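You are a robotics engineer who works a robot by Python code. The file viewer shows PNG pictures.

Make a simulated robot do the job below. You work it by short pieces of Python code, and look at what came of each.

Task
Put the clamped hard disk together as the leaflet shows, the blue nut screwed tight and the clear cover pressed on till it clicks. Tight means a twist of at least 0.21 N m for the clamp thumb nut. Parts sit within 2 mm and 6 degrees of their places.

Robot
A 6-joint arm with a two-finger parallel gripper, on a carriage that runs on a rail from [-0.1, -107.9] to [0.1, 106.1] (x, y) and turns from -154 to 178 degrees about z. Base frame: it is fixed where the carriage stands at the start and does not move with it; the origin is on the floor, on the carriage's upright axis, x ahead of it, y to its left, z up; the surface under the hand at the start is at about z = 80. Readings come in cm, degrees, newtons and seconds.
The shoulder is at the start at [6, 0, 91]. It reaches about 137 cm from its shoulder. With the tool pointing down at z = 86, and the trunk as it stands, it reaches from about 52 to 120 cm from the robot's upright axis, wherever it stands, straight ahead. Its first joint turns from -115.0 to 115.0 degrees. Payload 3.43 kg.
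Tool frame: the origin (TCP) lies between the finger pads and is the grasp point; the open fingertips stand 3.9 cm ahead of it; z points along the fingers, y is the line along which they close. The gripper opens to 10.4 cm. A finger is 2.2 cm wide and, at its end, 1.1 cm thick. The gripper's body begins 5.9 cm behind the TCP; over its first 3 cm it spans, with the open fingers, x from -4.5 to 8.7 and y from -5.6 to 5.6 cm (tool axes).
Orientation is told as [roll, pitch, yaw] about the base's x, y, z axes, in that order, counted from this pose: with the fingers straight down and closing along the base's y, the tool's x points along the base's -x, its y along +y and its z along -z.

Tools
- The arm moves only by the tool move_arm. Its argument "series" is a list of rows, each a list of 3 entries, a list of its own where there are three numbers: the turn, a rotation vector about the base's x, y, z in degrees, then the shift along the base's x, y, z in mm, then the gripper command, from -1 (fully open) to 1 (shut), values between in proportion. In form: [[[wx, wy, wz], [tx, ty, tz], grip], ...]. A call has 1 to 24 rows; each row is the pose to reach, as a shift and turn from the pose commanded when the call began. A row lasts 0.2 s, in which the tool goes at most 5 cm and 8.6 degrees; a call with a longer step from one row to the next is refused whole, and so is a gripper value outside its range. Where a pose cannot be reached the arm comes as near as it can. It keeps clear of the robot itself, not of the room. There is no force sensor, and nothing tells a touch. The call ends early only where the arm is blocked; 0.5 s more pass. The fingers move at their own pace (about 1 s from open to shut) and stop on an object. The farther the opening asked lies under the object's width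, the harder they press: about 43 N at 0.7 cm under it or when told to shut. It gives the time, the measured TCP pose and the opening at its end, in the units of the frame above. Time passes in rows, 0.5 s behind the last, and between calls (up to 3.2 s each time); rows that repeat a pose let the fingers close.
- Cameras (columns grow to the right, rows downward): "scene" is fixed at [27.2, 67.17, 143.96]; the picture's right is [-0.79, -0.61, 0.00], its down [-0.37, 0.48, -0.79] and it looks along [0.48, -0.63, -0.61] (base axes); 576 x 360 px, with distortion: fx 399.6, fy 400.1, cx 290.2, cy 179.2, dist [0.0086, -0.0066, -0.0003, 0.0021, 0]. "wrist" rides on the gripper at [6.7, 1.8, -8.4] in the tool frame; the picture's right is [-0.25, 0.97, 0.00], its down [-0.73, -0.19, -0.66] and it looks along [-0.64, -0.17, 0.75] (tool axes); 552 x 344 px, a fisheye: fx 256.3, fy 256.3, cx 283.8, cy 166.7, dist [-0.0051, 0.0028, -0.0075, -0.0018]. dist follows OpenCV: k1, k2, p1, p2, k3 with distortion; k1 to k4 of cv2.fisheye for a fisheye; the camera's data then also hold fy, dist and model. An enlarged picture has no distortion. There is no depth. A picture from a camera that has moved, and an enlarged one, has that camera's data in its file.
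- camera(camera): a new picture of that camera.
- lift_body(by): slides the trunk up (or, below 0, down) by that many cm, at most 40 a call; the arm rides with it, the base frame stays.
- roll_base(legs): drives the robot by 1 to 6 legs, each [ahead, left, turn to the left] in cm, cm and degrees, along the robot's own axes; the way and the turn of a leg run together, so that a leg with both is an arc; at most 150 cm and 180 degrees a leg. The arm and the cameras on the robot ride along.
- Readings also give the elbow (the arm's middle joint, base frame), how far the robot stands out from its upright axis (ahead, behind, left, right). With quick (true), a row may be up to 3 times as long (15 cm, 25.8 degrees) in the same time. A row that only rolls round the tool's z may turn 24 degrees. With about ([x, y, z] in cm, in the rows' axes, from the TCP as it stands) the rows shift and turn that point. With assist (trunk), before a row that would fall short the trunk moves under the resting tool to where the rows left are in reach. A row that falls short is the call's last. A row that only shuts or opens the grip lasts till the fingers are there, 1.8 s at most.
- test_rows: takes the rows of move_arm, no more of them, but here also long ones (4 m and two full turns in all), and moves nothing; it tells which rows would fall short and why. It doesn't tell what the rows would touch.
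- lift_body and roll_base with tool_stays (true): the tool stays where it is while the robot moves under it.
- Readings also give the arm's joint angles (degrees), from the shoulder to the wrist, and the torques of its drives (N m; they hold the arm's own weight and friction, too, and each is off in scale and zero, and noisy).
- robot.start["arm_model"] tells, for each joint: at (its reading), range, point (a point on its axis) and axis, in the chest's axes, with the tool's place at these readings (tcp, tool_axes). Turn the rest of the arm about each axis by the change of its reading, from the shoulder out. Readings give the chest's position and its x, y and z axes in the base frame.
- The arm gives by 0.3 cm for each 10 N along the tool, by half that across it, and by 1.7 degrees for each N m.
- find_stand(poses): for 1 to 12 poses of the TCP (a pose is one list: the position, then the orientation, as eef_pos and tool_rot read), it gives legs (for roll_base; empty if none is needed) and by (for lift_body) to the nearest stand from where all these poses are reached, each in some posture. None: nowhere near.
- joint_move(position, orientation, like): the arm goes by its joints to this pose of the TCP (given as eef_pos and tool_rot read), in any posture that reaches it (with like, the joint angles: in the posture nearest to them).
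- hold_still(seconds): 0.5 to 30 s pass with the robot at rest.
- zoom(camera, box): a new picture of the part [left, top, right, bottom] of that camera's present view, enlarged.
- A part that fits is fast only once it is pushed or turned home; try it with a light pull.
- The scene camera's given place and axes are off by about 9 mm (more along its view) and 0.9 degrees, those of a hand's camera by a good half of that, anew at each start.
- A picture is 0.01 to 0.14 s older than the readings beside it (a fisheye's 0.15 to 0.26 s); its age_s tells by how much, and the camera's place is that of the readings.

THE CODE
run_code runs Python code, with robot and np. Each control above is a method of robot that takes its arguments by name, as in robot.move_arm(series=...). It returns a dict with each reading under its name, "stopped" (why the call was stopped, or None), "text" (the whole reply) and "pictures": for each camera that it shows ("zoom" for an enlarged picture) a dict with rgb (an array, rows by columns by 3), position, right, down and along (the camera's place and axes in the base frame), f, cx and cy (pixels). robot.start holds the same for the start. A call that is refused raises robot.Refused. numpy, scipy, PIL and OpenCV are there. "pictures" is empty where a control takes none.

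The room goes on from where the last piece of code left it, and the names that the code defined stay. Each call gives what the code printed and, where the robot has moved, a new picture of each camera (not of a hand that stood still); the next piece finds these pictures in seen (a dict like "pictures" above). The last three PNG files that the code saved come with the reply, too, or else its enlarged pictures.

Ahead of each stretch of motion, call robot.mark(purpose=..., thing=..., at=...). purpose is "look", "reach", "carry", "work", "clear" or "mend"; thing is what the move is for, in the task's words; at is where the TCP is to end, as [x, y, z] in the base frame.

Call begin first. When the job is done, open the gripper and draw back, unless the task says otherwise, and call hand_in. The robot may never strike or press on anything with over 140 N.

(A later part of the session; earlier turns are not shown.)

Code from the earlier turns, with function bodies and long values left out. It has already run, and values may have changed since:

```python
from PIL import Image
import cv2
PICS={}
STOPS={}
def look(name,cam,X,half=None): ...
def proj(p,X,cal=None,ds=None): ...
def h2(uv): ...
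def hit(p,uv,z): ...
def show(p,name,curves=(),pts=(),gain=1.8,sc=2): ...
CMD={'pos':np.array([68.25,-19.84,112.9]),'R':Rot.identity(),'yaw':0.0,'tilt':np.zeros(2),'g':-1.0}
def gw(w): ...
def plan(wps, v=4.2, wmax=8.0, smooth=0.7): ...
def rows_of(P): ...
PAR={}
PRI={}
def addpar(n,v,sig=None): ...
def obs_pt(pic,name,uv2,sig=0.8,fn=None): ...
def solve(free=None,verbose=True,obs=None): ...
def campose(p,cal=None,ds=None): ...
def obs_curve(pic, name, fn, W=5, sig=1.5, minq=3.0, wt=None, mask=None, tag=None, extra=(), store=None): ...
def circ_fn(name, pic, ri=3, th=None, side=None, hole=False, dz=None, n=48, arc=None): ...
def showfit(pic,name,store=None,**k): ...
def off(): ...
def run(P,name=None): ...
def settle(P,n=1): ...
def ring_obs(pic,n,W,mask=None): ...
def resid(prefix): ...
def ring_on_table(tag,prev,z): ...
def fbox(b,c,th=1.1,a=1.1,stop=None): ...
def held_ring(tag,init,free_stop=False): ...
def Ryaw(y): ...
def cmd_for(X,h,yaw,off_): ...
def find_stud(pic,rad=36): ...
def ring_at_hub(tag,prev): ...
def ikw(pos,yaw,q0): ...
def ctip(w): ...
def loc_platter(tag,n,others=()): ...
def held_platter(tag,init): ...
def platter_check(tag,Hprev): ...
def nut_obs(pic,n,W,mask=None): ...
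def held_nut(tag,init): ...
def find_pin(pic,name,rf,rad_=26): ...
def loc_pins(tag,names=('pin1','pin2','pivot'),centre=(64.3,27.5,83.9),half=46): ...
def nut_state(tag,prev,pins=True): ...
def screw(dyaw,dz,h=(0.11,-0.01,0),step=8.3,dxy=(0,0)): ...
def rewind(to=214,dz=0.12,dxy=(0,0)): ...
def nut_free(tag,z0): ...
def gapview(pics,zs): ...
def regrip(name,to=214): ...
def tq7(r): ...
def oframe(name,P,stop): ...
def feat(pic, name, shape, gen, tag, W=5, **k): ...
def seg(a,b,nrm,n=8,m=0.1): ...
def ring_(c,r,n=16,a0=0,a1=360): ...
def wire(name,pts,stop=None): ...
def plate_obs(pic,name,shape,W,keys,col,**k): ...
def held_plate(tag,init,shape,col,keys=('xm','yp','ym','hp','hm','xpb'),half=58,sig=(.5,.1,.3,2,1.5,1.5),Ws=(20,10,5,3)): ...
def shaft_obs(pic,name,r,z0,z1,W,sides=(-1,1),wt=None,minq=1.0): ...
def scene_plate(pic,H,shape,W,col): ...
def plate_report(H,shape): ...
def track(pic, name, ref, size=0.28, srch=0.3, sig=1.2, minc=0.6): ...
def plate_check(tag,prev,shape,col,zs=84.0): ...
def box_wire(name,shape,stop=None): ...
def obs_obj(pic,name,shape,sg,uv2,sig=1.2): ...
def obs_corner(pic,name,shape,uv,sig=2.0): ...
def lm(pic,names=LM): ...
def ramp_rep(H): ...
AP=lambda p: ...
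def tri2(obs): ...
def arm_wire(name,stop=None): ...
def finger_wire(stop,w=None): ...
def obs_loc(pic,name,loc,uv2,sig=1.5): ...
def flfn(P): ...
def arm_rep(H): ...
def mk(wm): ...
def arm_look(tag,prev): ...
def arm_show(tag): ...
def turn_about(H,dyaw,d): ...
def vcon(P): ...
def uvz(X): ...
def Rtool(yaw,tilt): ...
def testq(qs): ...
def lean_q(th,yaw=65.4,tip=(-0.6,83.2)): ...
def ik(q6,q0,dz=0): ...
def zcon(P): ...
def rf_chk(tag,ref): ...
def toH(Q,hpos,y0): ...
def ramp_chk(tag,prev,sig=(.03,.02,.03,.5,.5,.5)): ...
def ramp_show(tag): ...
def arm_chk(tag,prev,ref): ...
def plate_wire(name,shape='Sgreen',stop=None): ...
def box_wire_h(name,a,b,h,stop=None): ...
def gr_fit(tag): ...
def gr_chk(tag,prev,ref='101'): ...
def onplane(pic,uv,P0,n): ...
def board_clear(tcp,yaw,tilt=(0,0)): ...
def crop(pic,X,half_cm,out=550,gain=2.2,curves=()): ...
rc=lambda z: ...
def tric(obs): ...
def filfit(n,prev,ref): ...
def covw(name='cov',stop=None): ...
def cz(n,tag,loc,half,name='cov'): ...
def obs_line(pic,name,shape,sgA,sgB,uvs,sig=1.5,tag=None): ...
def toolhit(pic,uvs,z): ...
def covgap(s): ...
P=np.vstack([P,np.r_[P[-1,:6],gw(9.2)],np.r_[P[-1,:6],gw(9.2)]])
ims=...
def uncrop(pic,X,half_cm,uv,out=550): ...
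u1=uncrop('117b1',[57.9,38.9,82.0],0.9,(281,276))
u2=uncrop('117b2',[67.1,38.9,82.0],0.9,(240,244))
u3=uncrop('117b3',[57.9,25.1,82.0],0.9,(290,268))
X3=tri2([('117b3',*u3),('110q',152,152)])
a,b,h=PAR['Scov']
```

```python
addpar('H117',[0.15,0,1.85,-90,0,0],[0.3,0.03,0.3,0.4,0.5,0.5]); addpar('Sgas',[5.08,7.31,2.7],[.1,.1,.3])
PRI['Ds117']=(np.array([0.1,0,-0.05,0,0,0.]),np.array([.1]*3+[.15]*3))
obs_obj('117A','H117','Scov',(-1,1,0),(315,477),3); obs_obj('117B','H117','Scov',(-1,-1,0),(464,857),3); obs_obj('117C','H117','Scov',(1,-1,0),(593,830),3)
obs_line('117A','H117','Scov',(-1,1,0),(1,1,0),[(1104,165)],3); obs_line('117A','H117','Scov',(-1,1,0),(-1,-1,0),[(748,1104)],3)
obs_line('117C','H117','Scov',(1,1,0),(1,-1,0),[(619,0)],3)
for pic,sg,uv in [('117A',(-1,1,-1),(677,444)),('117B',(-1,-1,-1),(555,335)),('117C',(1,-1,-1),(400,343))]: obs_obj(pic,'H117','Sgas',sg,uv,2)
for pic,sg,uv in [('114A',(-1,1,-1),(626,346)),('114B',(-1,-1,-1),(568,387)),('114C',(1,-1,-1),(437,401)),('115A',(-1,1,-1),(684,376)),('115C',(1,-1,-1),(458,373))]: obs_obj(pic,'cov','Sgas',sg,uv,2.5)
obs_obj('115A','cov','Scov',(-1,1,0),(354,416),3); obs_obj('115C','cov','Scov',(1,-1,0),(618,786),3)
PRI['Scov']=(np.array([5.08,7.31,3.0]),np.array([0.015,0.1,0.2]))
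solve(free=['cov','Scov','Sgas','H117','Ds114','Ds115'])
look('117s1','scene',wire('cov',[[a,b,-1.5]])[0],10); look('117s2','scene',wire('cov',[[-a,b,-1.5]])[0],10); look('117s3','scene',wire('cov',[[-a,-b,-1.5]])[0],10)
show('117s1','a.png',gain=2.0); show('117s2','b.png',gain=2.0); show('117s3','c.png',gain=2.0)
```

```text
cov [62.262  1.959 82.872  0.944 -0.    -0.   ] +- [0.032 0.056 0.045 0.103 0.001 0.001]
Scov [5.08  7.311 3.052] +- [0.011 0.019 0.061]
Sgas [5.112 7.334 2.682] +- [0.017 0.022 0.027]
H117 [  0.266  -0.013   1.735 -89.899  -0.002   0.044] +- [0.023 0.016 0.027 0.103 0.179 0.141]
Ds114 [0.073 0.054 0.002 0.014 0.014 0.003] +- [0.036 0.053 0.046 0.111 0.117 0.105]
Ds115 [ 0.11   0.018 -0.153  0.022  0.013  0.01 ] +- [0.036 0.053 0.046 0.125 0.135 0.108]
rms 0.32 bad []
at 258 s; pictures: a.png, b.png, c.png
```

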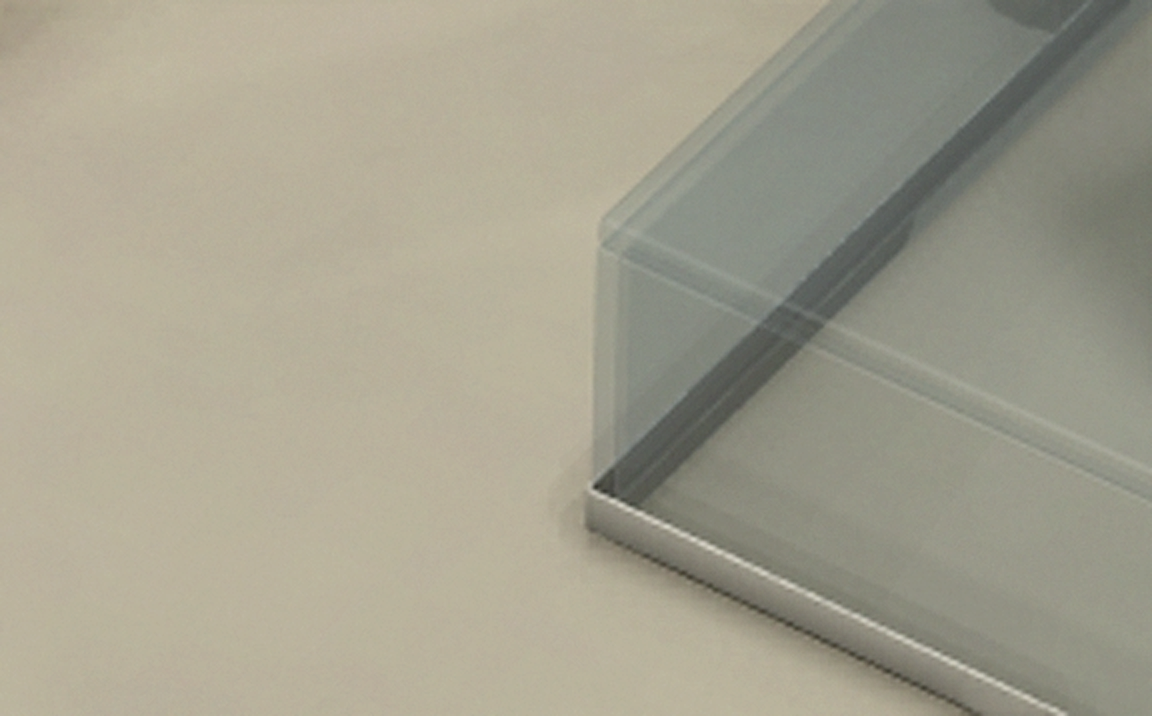

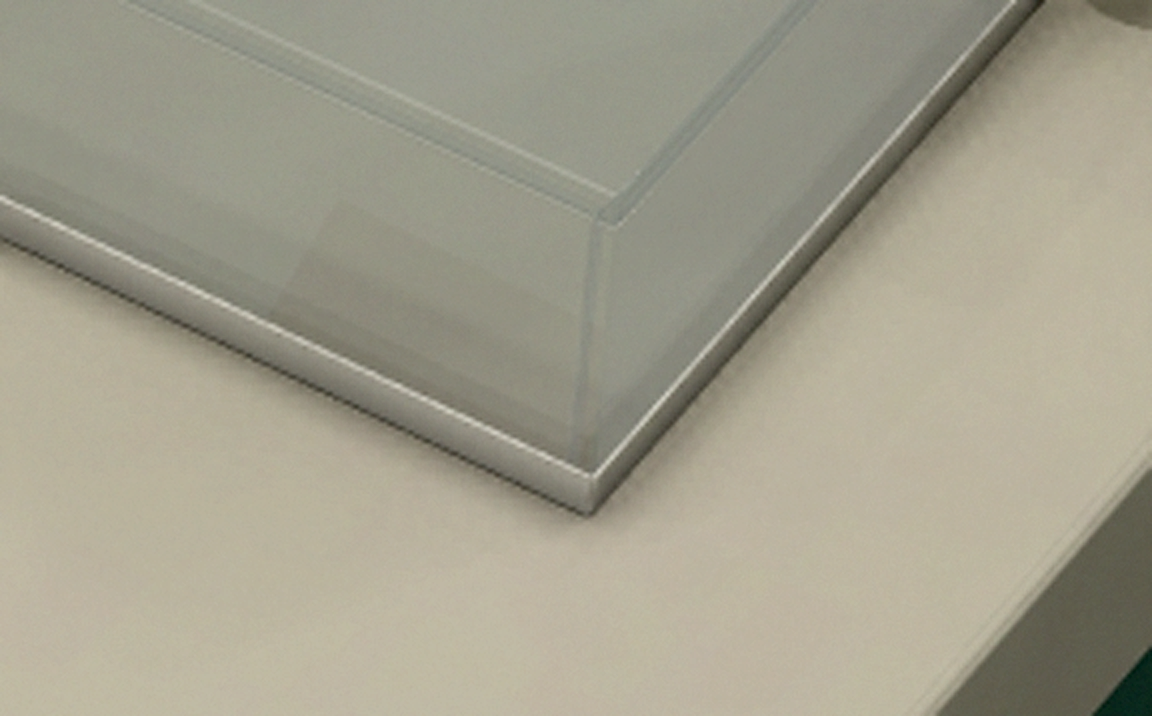

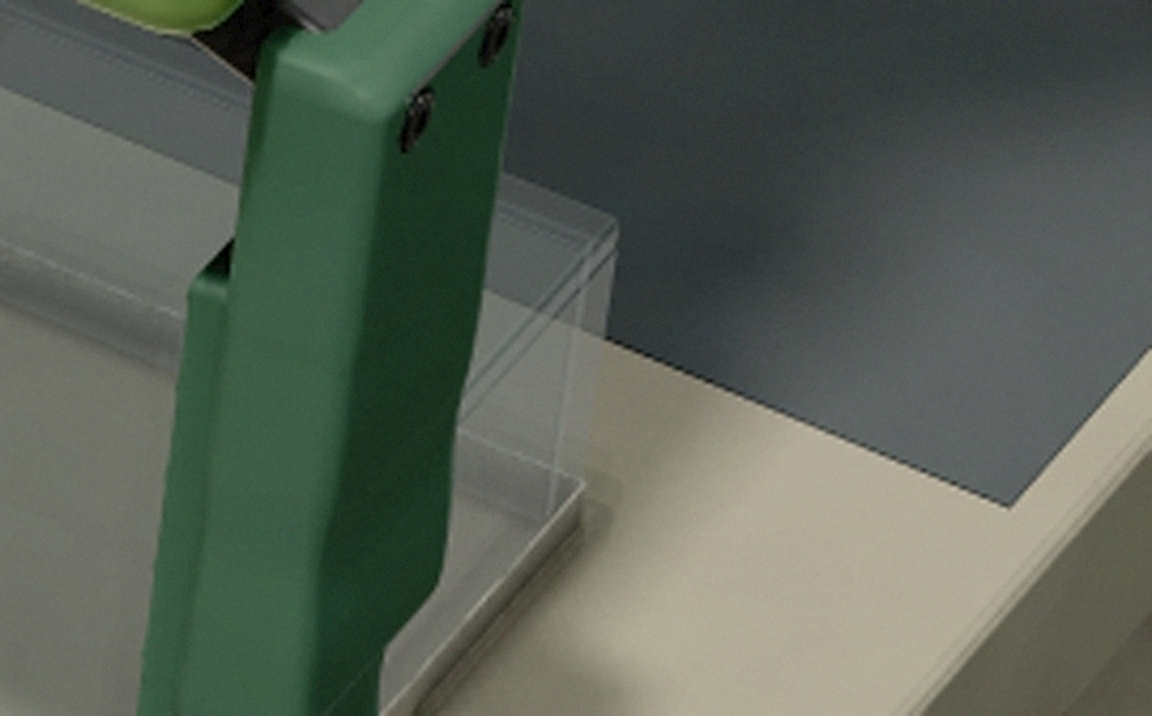

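```python
for pic,sg,uv in [('117s1',(1,1,-1),(590,487)),('117s2',(-1,1,-1),(593,478)),('117s3',(-1,-1,-1),(585,484))]: obs_obj(pic,'H117','Sgas',sg,uv,2)
obs_obj('117s1','H117','Scov',(1,1,0),(598,222),3); obs_obj('117s3','H117','Scov',(-1,-1,0),(620,220),3)
addpar('Sbot',[5.11,7.33,3.03],[.02,.02,.2])
obs_obj('117s1','H117','Sbot',(1,1,-1),(585,528),2.5); obs_obj('117s2','H117','Sbot',(-1,1,-1),(590,517),2.5)
solve(free=['cov','Scov','Sgas','Sbot','H117','Ds114','Ds115','Ds117'])
print('off',off()); print(wire('H117',[[0,0,0],[0,0,-PAR['Sbot'][2]]],'s117'))
BC=np.array([62.555,31.99])
OFF=np.array([-0.09,0.07,-0.02])
ycmd=-90-0.33-0.1   # true yaw reads about 0.33 above the command; H yaw is +0.1
hv=cmd_for([BC[0],BC[1],84.0+3.02],PAR['H117'],-90,OFF); print(hv)
P=settle(plan([dict(d=(0,0.5,3.2),v=2.0),dict(p=(62.4,8,90.8)),dict(p=(hv[0],hv[1]-2,90.8),yaw=ycmd),dict(p=(hv[0],hv[1],90.2),v=2.0),dict(p=hv,v=0.9)]),2)
for q in P: print(np.round(q[:4],2),'cover bottom',round(q[2]-1.735-3.02,2),'front y',round(q[1]+7.6,1))
print(robot.test_rows(series=rows_of(P[:24]))['text'])
```

```text
cov [62.26   1.965 82.877  0.946 -0.    -0.   ] +- [0.031 0.054 0.044 0.103 0.001 0.001]
Scov [5.078 7.307 3.053] +- [0.01  0.016 0.061]
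Sgas [5.106 7.327 2.674] +- [0.012 0.015 0.021]
Sbot [5.11  7.332 3.072] +- [0.016 0.019 0.049]
H117 [  0.272  -0.012   1.731 -89.894  -0.013   0.042] +- [0.019 0.014 0.022 0.083 0.135 0.129]
Ds114 [ 0.07   0.055 -0.001  0.014  0.016  0.002] +- [0.035 0.053 0.045 0.111 0.117 0.105]
Ds115 [ 0.107  0.019 -0.156  0.02   0.017  0.009] +- [0.036 0.053 0.045 0.124 0.135 0.108]
Ds117 [ 0.075 -0.004 -0.078 -0.017  0.006 -0.015] +- [0.042 0.065 0.062 0.132 0.132 0.113]
rms 0.31 bad []
off [-0.075  0.005 -0.148]
[[62.144  1.974 82.89 ]
 [62.141  1.974 79.819]]
[62.657 31.648 88.771]
[ 62.24   1.78  85.27 -89.5 ] cover bottom 80.52 front y 9.4
[ 62.24   2.19  86.75 -89.5 ] cover bottom 82.0 front y 9.8
[ 62.29   3.98  88.63 -89.5 ] cover bottom 83.88 front y 11.6
[ 62.37   7.43  90.16 -89.53] cover bottom 85.4 front y 15.0
[ 62.44  11.46  90.75 -89.65] cover bottom 86.0 front y 19.1
[ 62.49  15.63  90.8  -89.83] cover bottom 86.04 front y 23.2
[ 62.54  19.81  90.8  -90.01] cover bottom 86.04 front y 27.4
[ 62.59  23.99  90.8  -90.19] cover bottom 86.04 front y 31.6
[ 62.63  27.9   90.73 -90.35] cover bottom 85.98 front y 35.5
[ 62.65  30.57  90.37 -90.42] cover bottom 85.62 front y 38.2
[ 62.66  31.54  89.66 -90.43] cover bottom 84.9 front y 39.1
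[ 62.66  31.65  89.   -90.43] cover bottom 84.25 front y 39.2
[ 62.66  31.65  88.77 -90.43] cover bottom 84.02 front y 39.2
[ 62.66  31.65  88.77 -90.43] cover bottom 84.02 front y 39.2
[ 62.66  31.65  88.77 -90.43] cover bottom 84.02 front y 39.2
every row is in reach
at 258 s; pictures: scene, wrist
```

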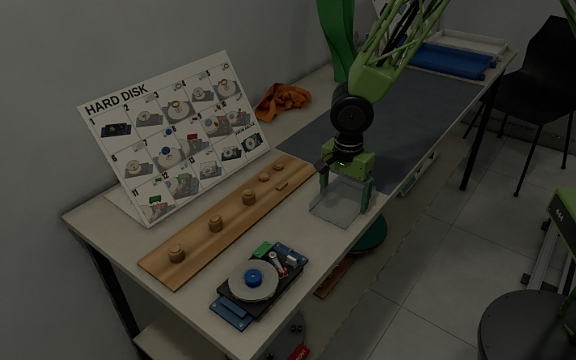

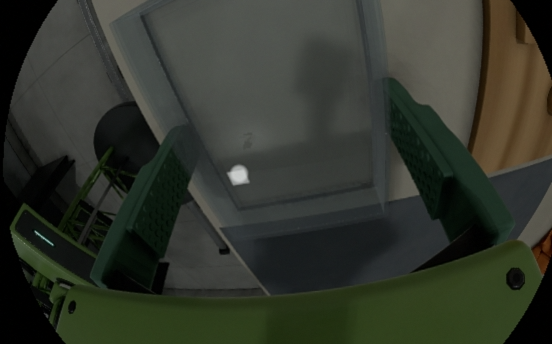

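```python
robot.mark(purpose='carry',thing='clear cover',at=[62.56,31.72,86.6])
r=run(P,'s118')
def covpics(n,prev):
    s='s%d'%n; H='H%d'%n
    addpar(H,PAR[prev].copy(),[0.05,0.03,0.05,0.15,0.3,0.5]); PRI['D'+s]=(np.zeros(6),np.array([.1]*3+[.15]*3))
    a,b,h=PAR['Scov']
    cz(n,'A',[-a,b-0.6,-1.2],36,H); cz(n,'B',[-a,-b,-1.5],30,H); cz(n,'C',[a,-b,-1.5],30,H)
    look('%dw'%n,'wrist',[62.5,30,83.0],110); look('%dz'%n,'scene',[62.5,32,83],64)
    for k,l in enumerate([[a,b,-2.7],[-a,b,-2.7],[-a,-b,-2.7]]): look('%ds%d'%(n,k+1),'scene',wire(H,[l])[0]-[0,0,0.3],12)
covpics(118,'H117')
show('118w','a.png',curves=covw('H118'),pts=lm('118w')); show('118z','b.png',curves=covw('H118'),gain=2.2)
```

```text
read-cmd: eef [ 0.063 -0.088  0.069] cam [-0.127 -0.034  0.148] fk [0.012 0.024 0.199] rpy [ -0.12   -0.022 -90.237]
s118 rows 15 t 260.9 cmd [62.657 31.648 88.771] -90.43 w 10.14 tq [1.82, -66.45, 0.86, -10.61, -0.13, -0.53, 0.01] q [-16.7, 41.3, 0.0, 94.0, 0.1, 44.8, 137.4]
at 261 s; pictures: scene, wrist, a.png, b.png
```

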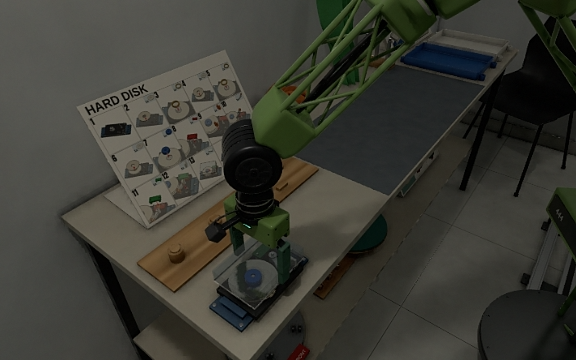

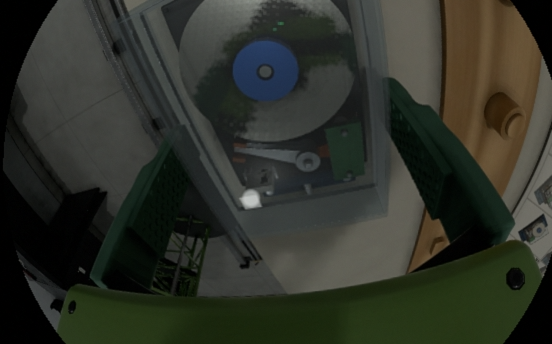

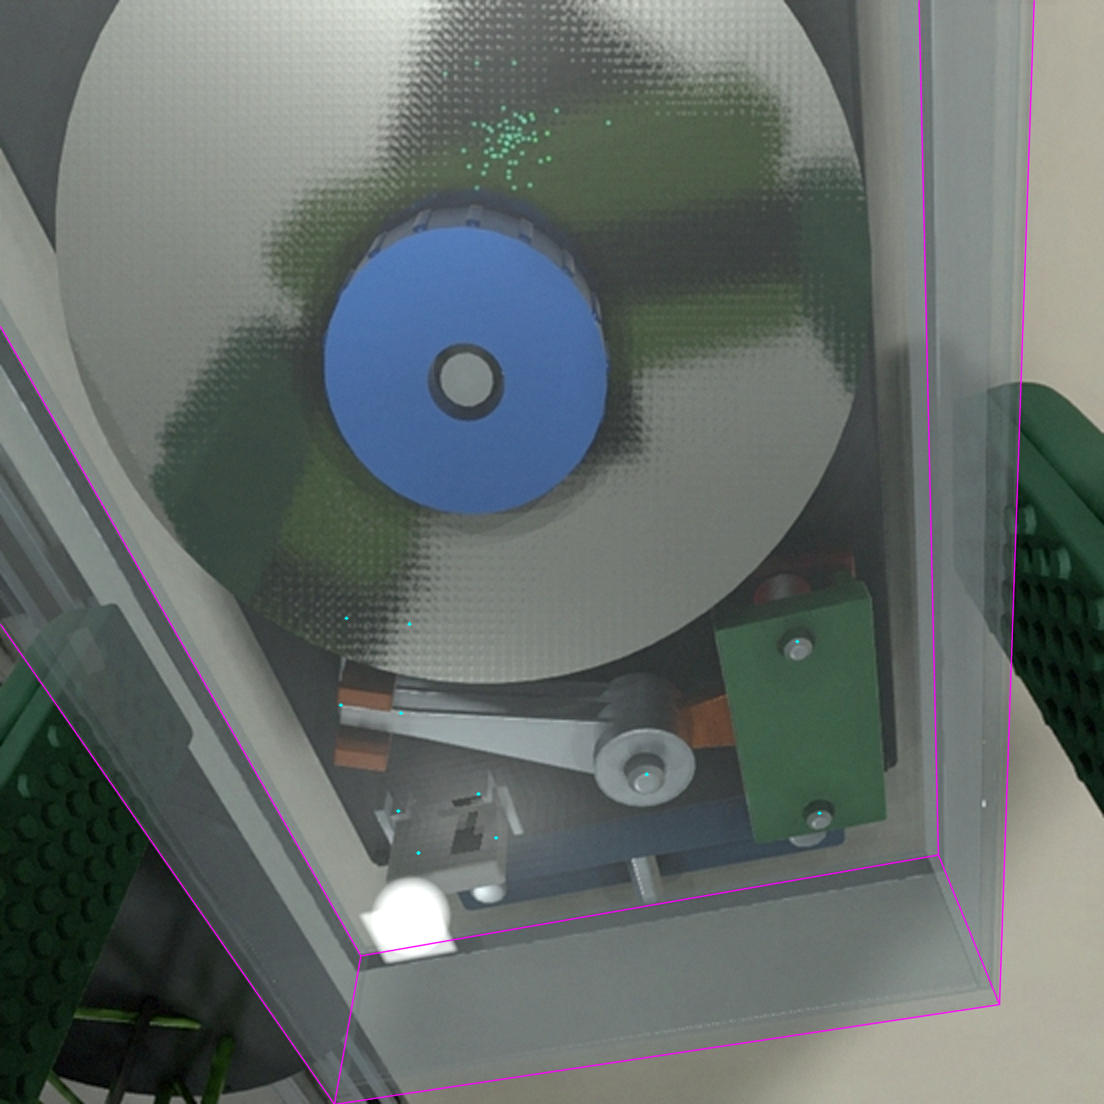

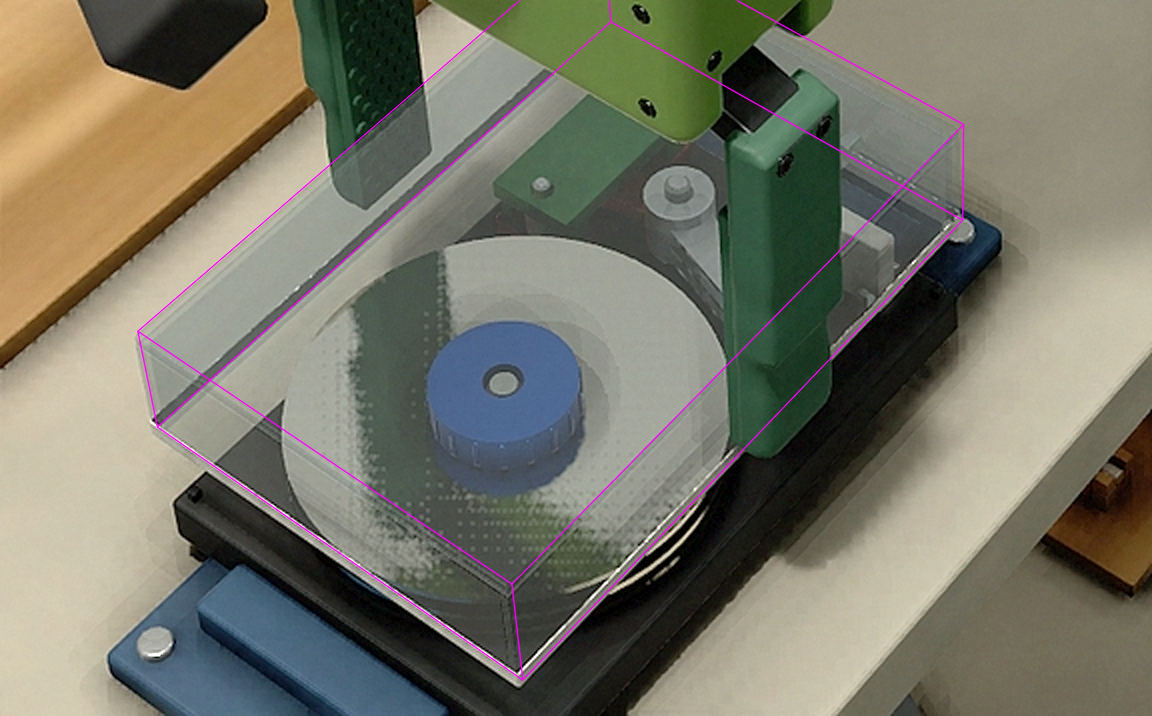

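```python
def gasw(H,stop=None):
    a,b,h=PAR['Sgas']; q=[[a,b],[a,-b],[-a,-b],[-a,b],[a,b]]
    return [wire(H,[[x,y,-h] for x,y in q],stop)]
def cornerpanel(n,H,fn='a.png',ov=True):
    a,b,h=PAR['Sgas']; ims=[]; info=[]
    for pic,sg,half in [('%ds1'%n,(1,1),0.8),('%ds2'%n,(-1,1),0.8),('%ds3'%n,(-1,-1),0.8),('%dA'%n,(-1,1),0.4),('%dB'%n,(-1,-1),0.6),('%dC'%n,(1,-1),0.6)]:
        X=wire(H,[[sg[0]*a,sg[1]*b,-h]],'s%d'%n)[0]; im=crop(pic,X,half,out=400,gain=2.2)
        if ov:
            for d in [(-14,-6),(6,14)]:
                cv2.line(im,(200+d[0],200),(200+d[1],200),(255,0,255),1); cv2.line(im,(200,200+d[0]),(200,200+d[1]),(255,0,255),1)
        ims.append(im); info.append((pic,sg,X,half))
    Image.fromarray(np.vstack([np.hstack(ims[:3]),np.hstack(ims[3:])])).save(fn); return info
info=cornerpanel(118,'H118')
look('118v','wrist',[62.55,34.1,83.5],110)
show('118v','b.png',pts=lm('118v'))
look('118u','wrist',[64.5,27.4,83.8],36); show('118u','c.png',pts=lm('118u'))
```

```text
at 261 s; pictures: a.png, b.png, c.png
```

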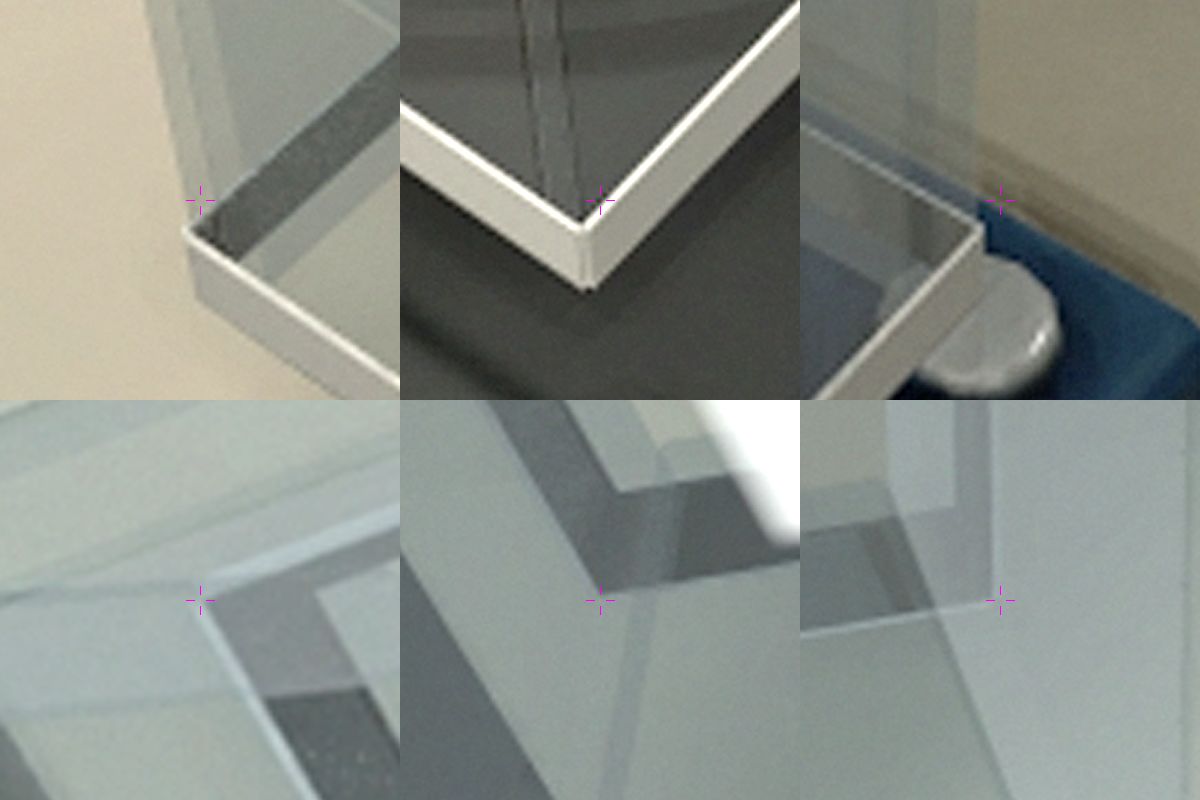

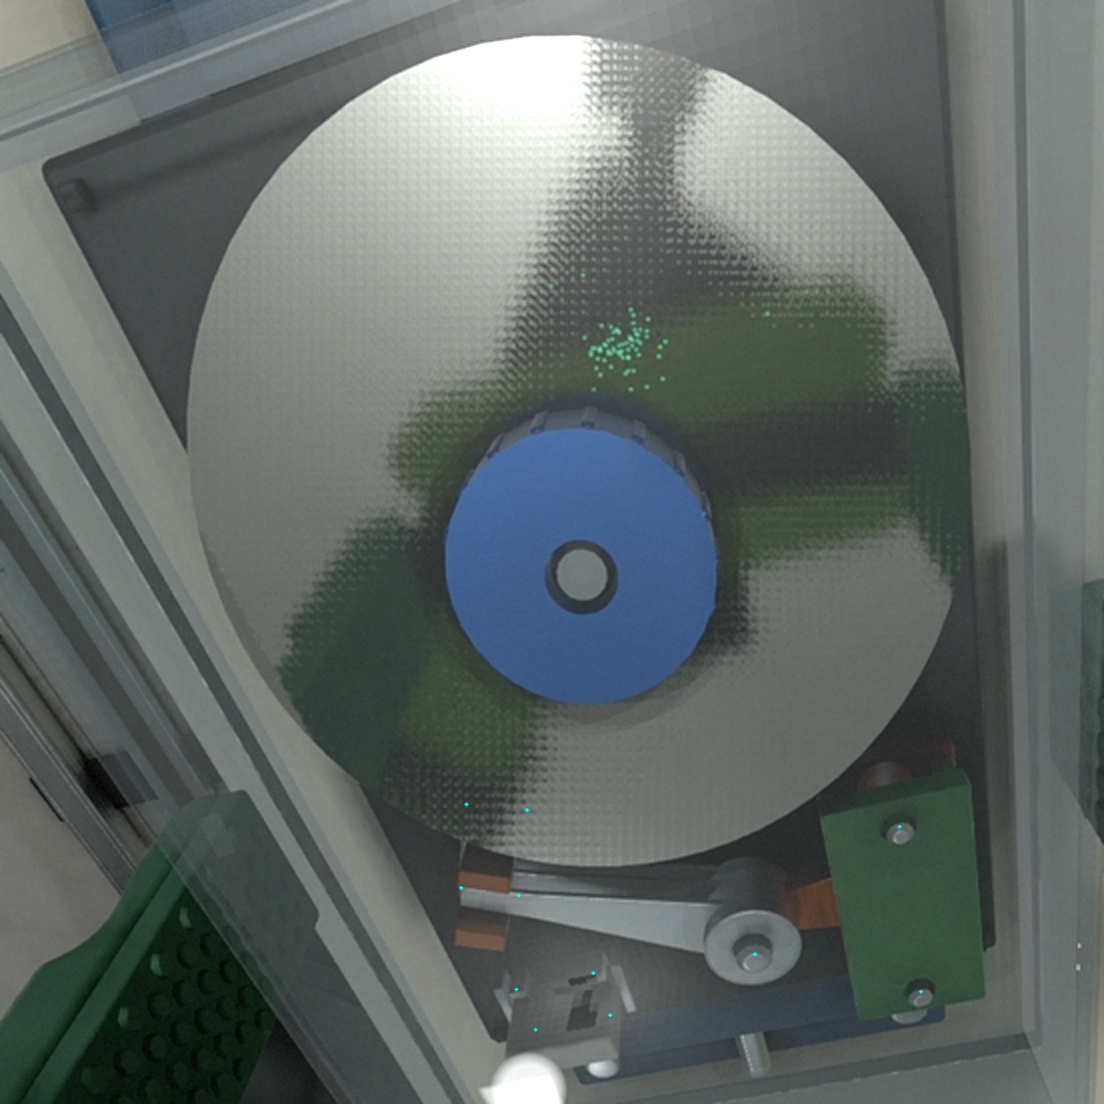

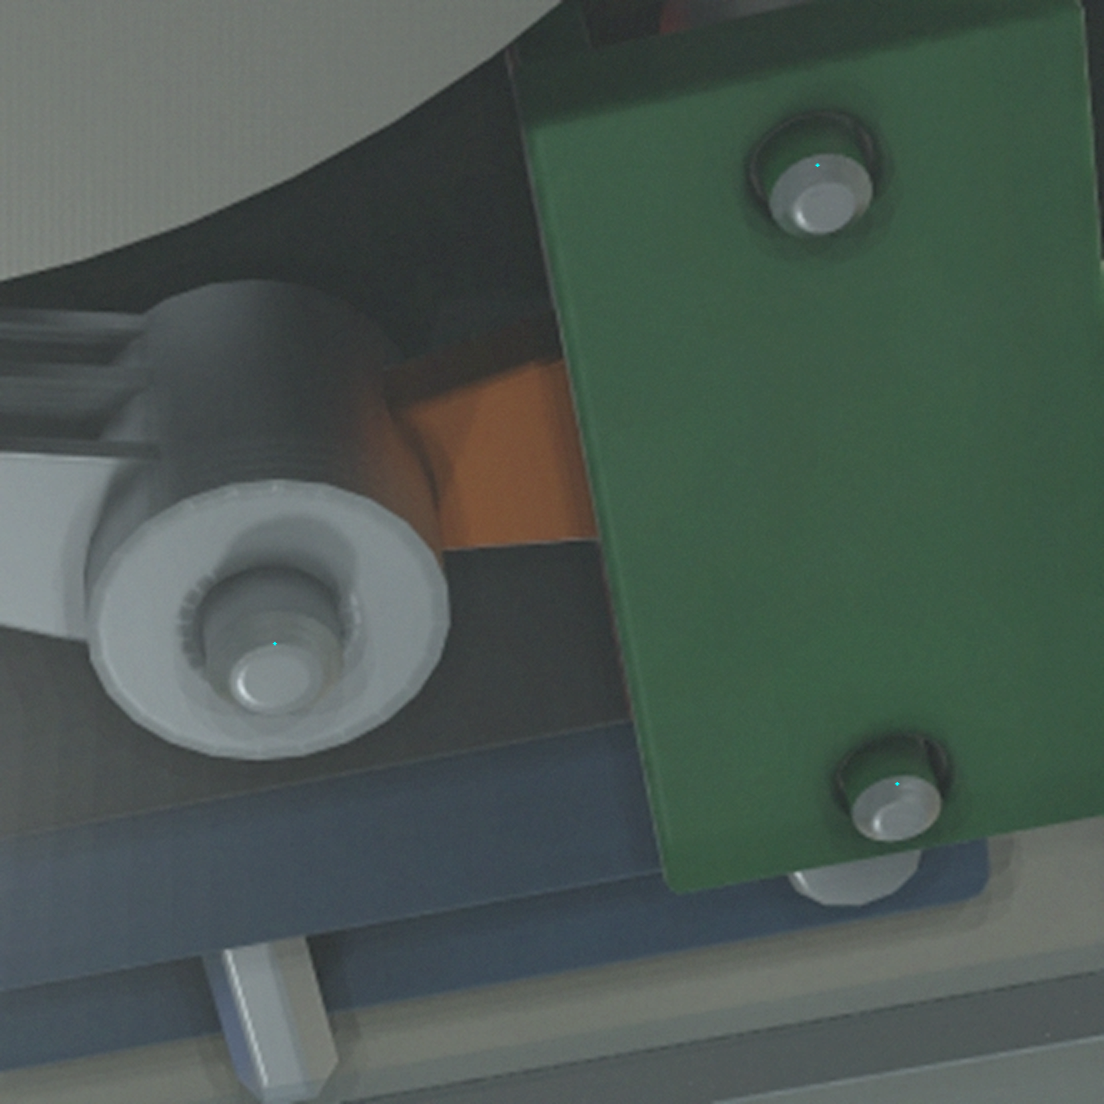

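```python
def addcorners(info,H,uvs):
    for (pic,sg,X,half),uv in zip(info,uvs):
        if uv is None: continue
        obs_obj(pic,H,'Sgas',(sg[0],sg[1],-1),uncrop(pic,X,half,uv,out=400),1.5 if 's' in pic else 2.0)
addcorners(info,'H118',[(187,231),(184,229),(180,228),(197,194),(201,196),(195,203)])
obs_pt('118u','pin2',(822,208),4); obs_pt('118u','pin1',(896,817),4); obs_pt('118u','pivot',(272,679),4)
addpar('pgA',[57.857,38.914,82.05],[.02,.02,.03]); obs_pt('118v','pgA',(72,194),2)
solve(free=['Ds118','H118'],verbose=False)
obs_curve('118v','P3',circ_fn('P3','118v',side='far',n=72),W=5)
solve(free=['Ds118','H118'])
def covrep(n):
    H='H%d'%n; s='s%d'%n; a,b,h=PAR['Sbot']
    Q=wire(H,[[a,b,-h],[-a,b,-h],[-a,-b,-h],[a,-b,-h]],s); c=Q.mean(0); e=Q[0]+Q[1]-Q[2]-Q[3]
    print('off',off(),'rim centre',c,'err',c[:2]-BC,'yaw',np.degrees(np.arctan2(-e[0],e[1])).round(2),'corner z',Q[:,2])
covrep(118)
showfit('118v','a.png'); show('118u','b.png',pts=lm('118u'))
```

```text
Ds118 [ 0.017  0.114 -0.098 -0.012  0.036  0.119] +- [0.014 0.014 0.012 0.118 0.121 0.082]
H118 [  0.26   -0.015   1.728 -89.941   0.071   0.023] +- [0.014 0.013 0.015 0.068 0.113 0.143]
rms 0.47 bad []
off [0.    0.081 0.048] rim centre [62.629 31.99  84.019] err [0.074 0.   ] yaw -0.06 corner z [84.007 84.039 84.03  83.998]
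at 261 s; pictures: a.png, b.png
```

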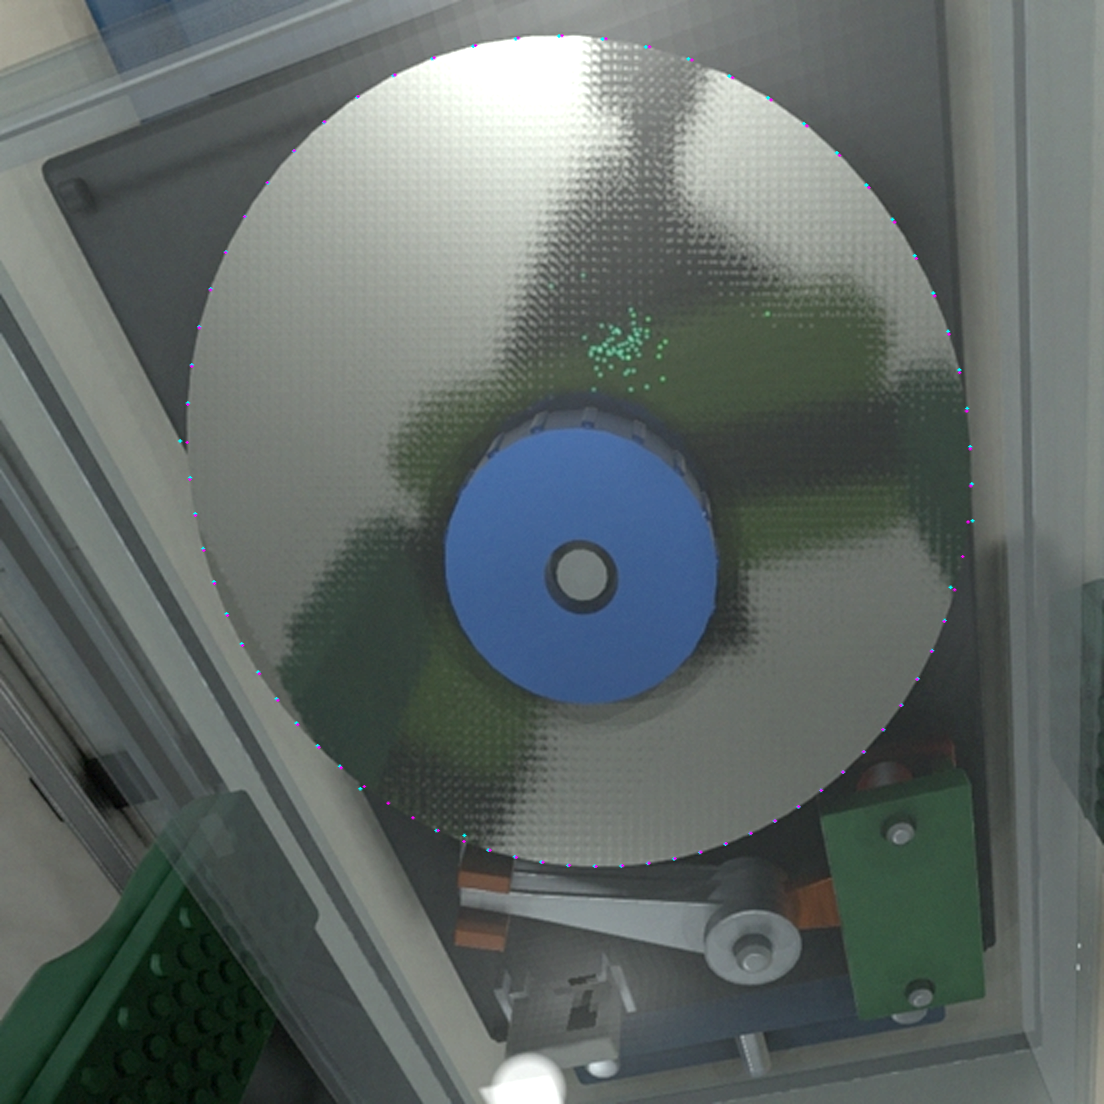

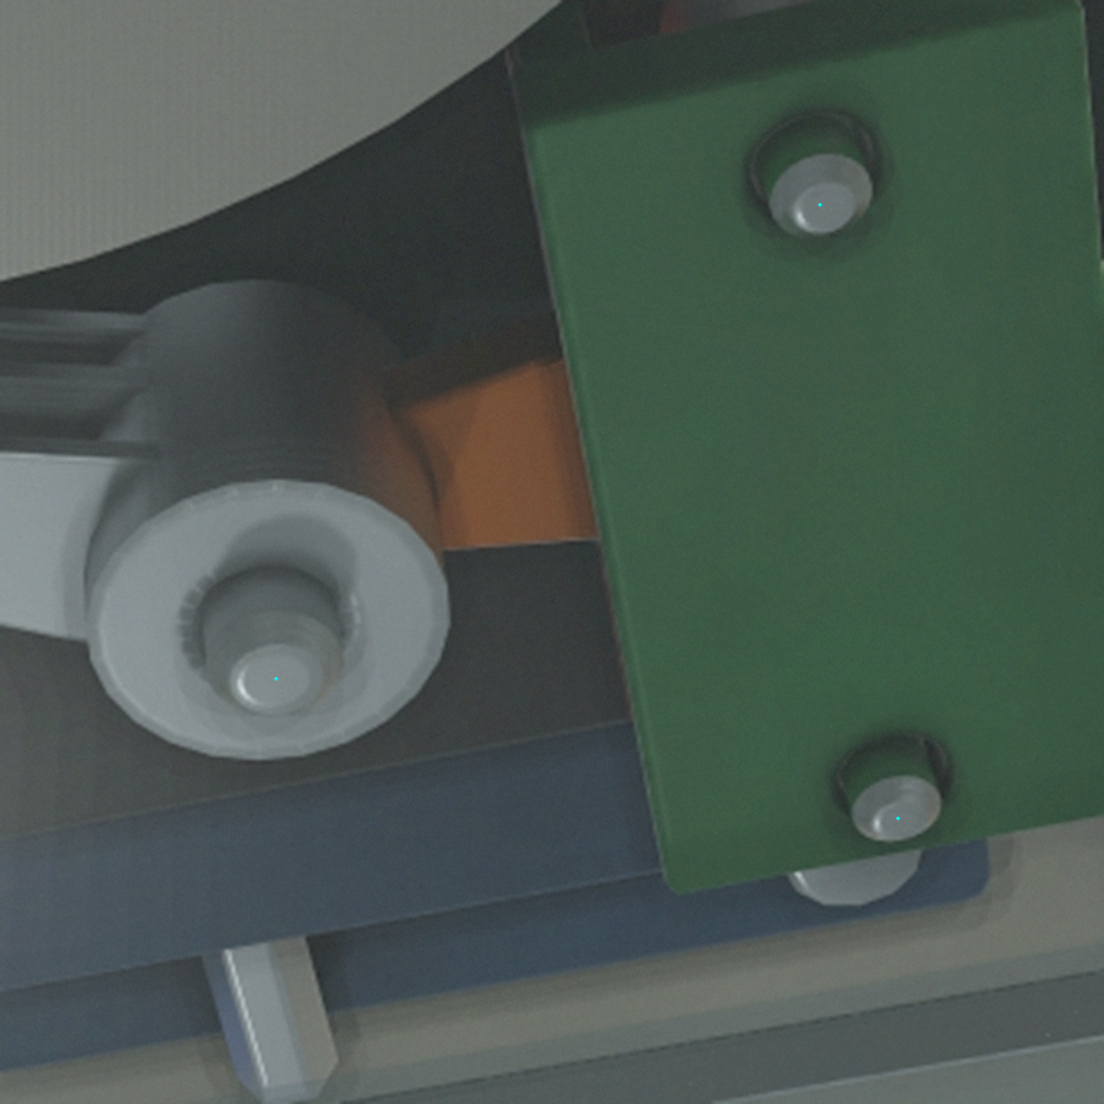

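```python
P=settle(plan([dict(d=(-0.06,0,-0.25),n=1),dict(d=(0,0,-1.5),v=0.4)],smooth=0),2)
r=run(P,'s119')
def covfit(n,prev,ref,guess=None):
    covpics(n,prev); s='s%d'%n; H='H%d'%n
    look('%dv'%n,'wrist',[62.55,34.1,83.5],125); look('%du'%n,'wrist',[64.5,27.4,83.8],40)
    if guess is not None: PAR['D'+s][:3]=np.array(guess)-(STOPS[s]['t']-CMD['pos'])
    print([track('%du'%n,k,ref+'u',size=0.25) for k in('pin1','pin2','pivot')])
    solve(free=['D'+s],verbose=False)
    obs_curve('%dv'%n,'P3',circ_fn('P3','%dv'%n,side='far',n=72),W=6); solve(free=['D'+s],verbose=False)
    obs_curve('%dv'%n,'P3',circ_fn('P3','%dv'%n,side='far',n=72),W=3); solve(free=['D'+s])
    covrep(n)
    return cornerpanel(n,H)
info=covfit(119,'H118','118',[0,0.08,0.0])
showfit('119v','b.png'); show('119z','c.png',gain=2.2)
```

```text
read-cmd: eef [-0.107 -0.028 -0.001] cam [-0.026 -0.091  0.029] fk [-0.092  0.053  0.05 ] rpy [ -0.124  -0.053 -90.167]
s119 rows 7 t 262.6 cmd [62.597 31.648 87.021] -90.43 w 10.14 tq [1.4, -67.41, 0.7, -11.19, -0.1, -0.52, 0.05] q [-16.8, 42.3, 0.0, 94.7, 0.1, 43.2, 137.4]
[0.92, 0.98, 0.96]
Ds119 [ 0.081  0.132 -0.163  0.027  0.023  0.032] +- [0.01  0.01  0.008 0.116 0.126 0.069]
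rms 0.47 bad []
off [ 0.006  0.11  -0.131] rim centre [62.576 32.02  82.091] err [0.021 0.03 ] yaw -0.08 corner z [82.081 82.112 82.1   82.07 ]
at 263 s; pictures: scene, wrist, a.png, b.png, c.png
```

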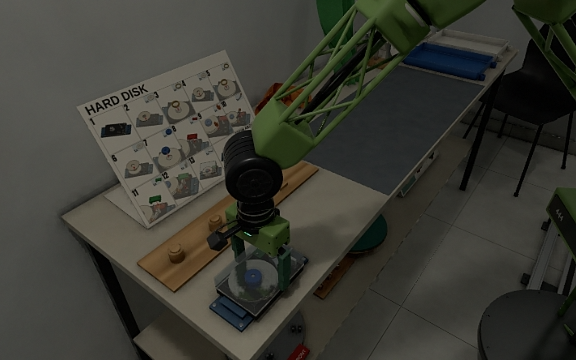

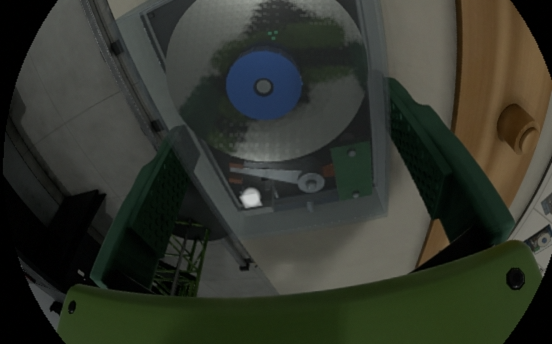

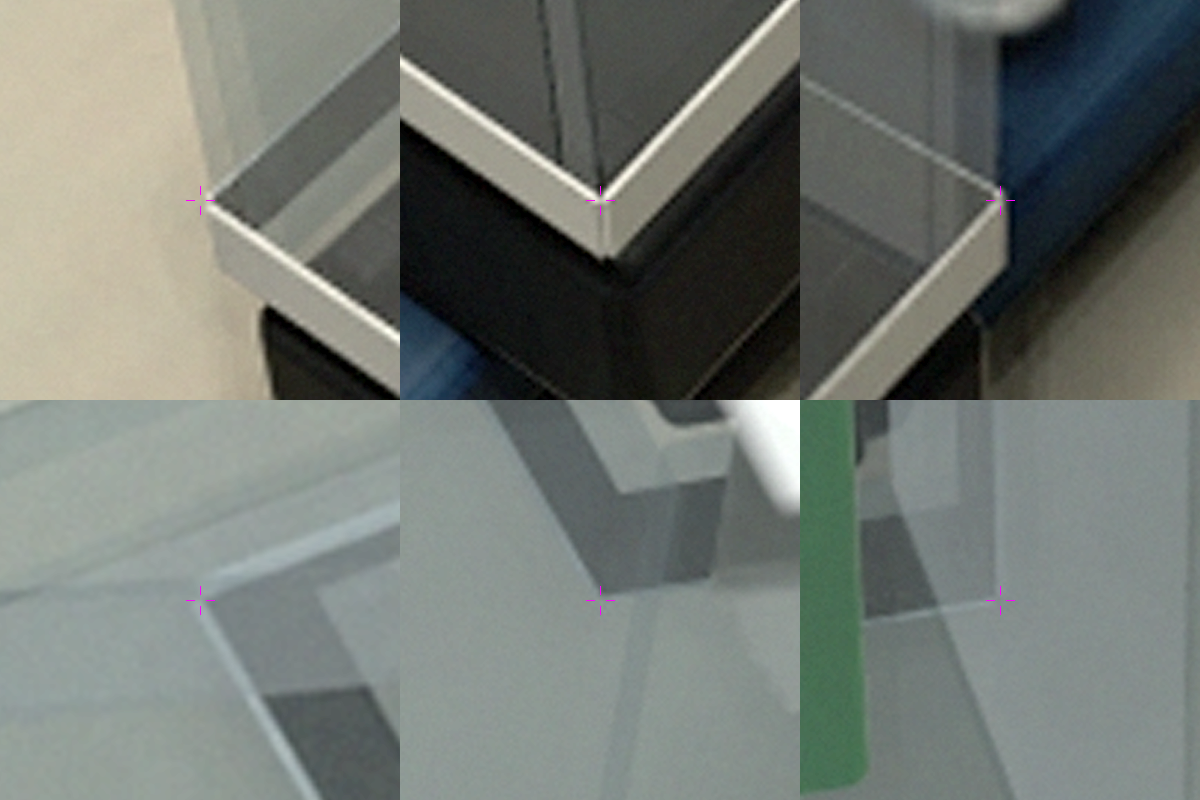

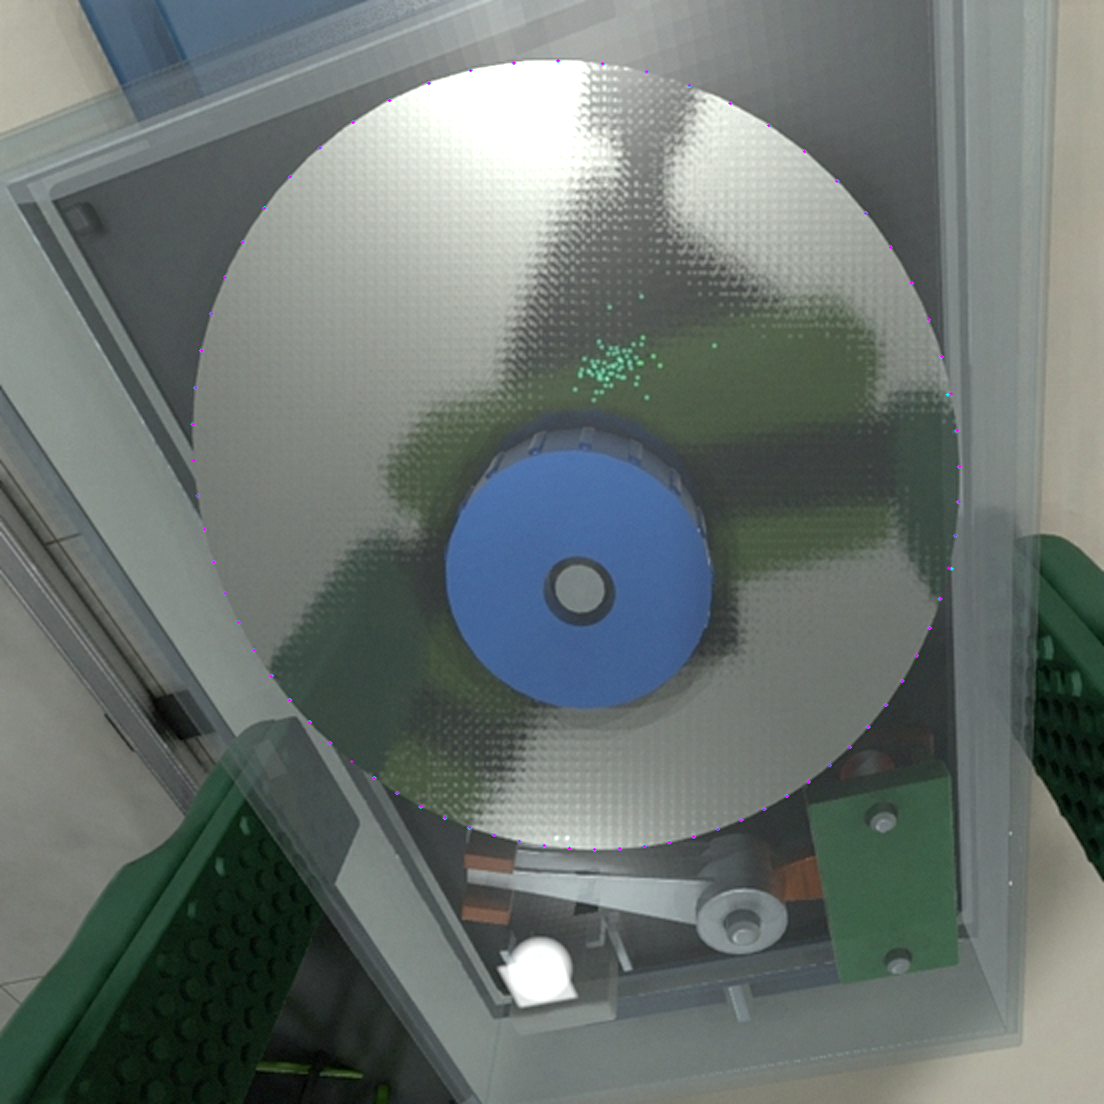

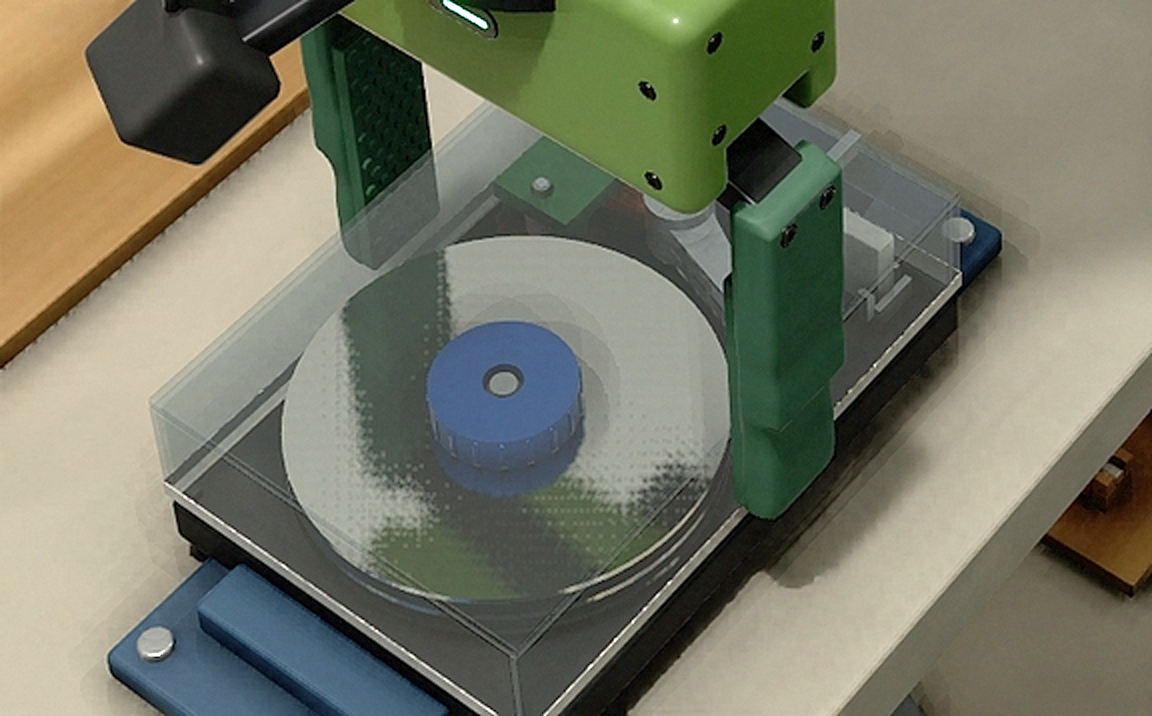

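```python
robot.mark(purpose='work',thing='clear cover',at=[62.56,31.72,86.55])
P=settle(plan([dict(d=(-0.02,-0.02,-0.1),n=1),dict(d=(0,0,-0.55),v=0.2)],smooth=0),2)
r=run(P,'s120')
info=covfit(120,'H119','119',[0,0.1,0.25])
show('120z','c.png',gain=2.2)
```

```text
read-cmd: eef [-0.047 -0.068  0.339] cam [-0.089  0.058  0.271] fk [-0.061  0.046  0.458] rpy [  0.008   0.031 -90.199]
s120 rows 6 t 263.9 cmd [62.577 31.628 86.371] -90.43 w 10.14 tq [0.19, -59.96, 0.59, -7.01, -0.22, 0.39, 0.1] q [-16.8, 42.4, 0.0, 94.9, 0.0, 42.7, 137.5]
[0.99, 0.99, 0.99]
Ds120 [ 0.048  0.089 -0.066 -0.036 -0.026  0.069] +- [0.01  0.01  0.008 0.115 0.126 0.069]
rms 0.35 bad []
off [-0.018  0.101  0.296] rim centre [62.547 31.993 81.867] err [-0.008  0.003] yaw -0.07 corner z [81.877 81.875 81.858 81.86 ]
at 264 s; pictures: scene, wrist, a.png, c.png
```

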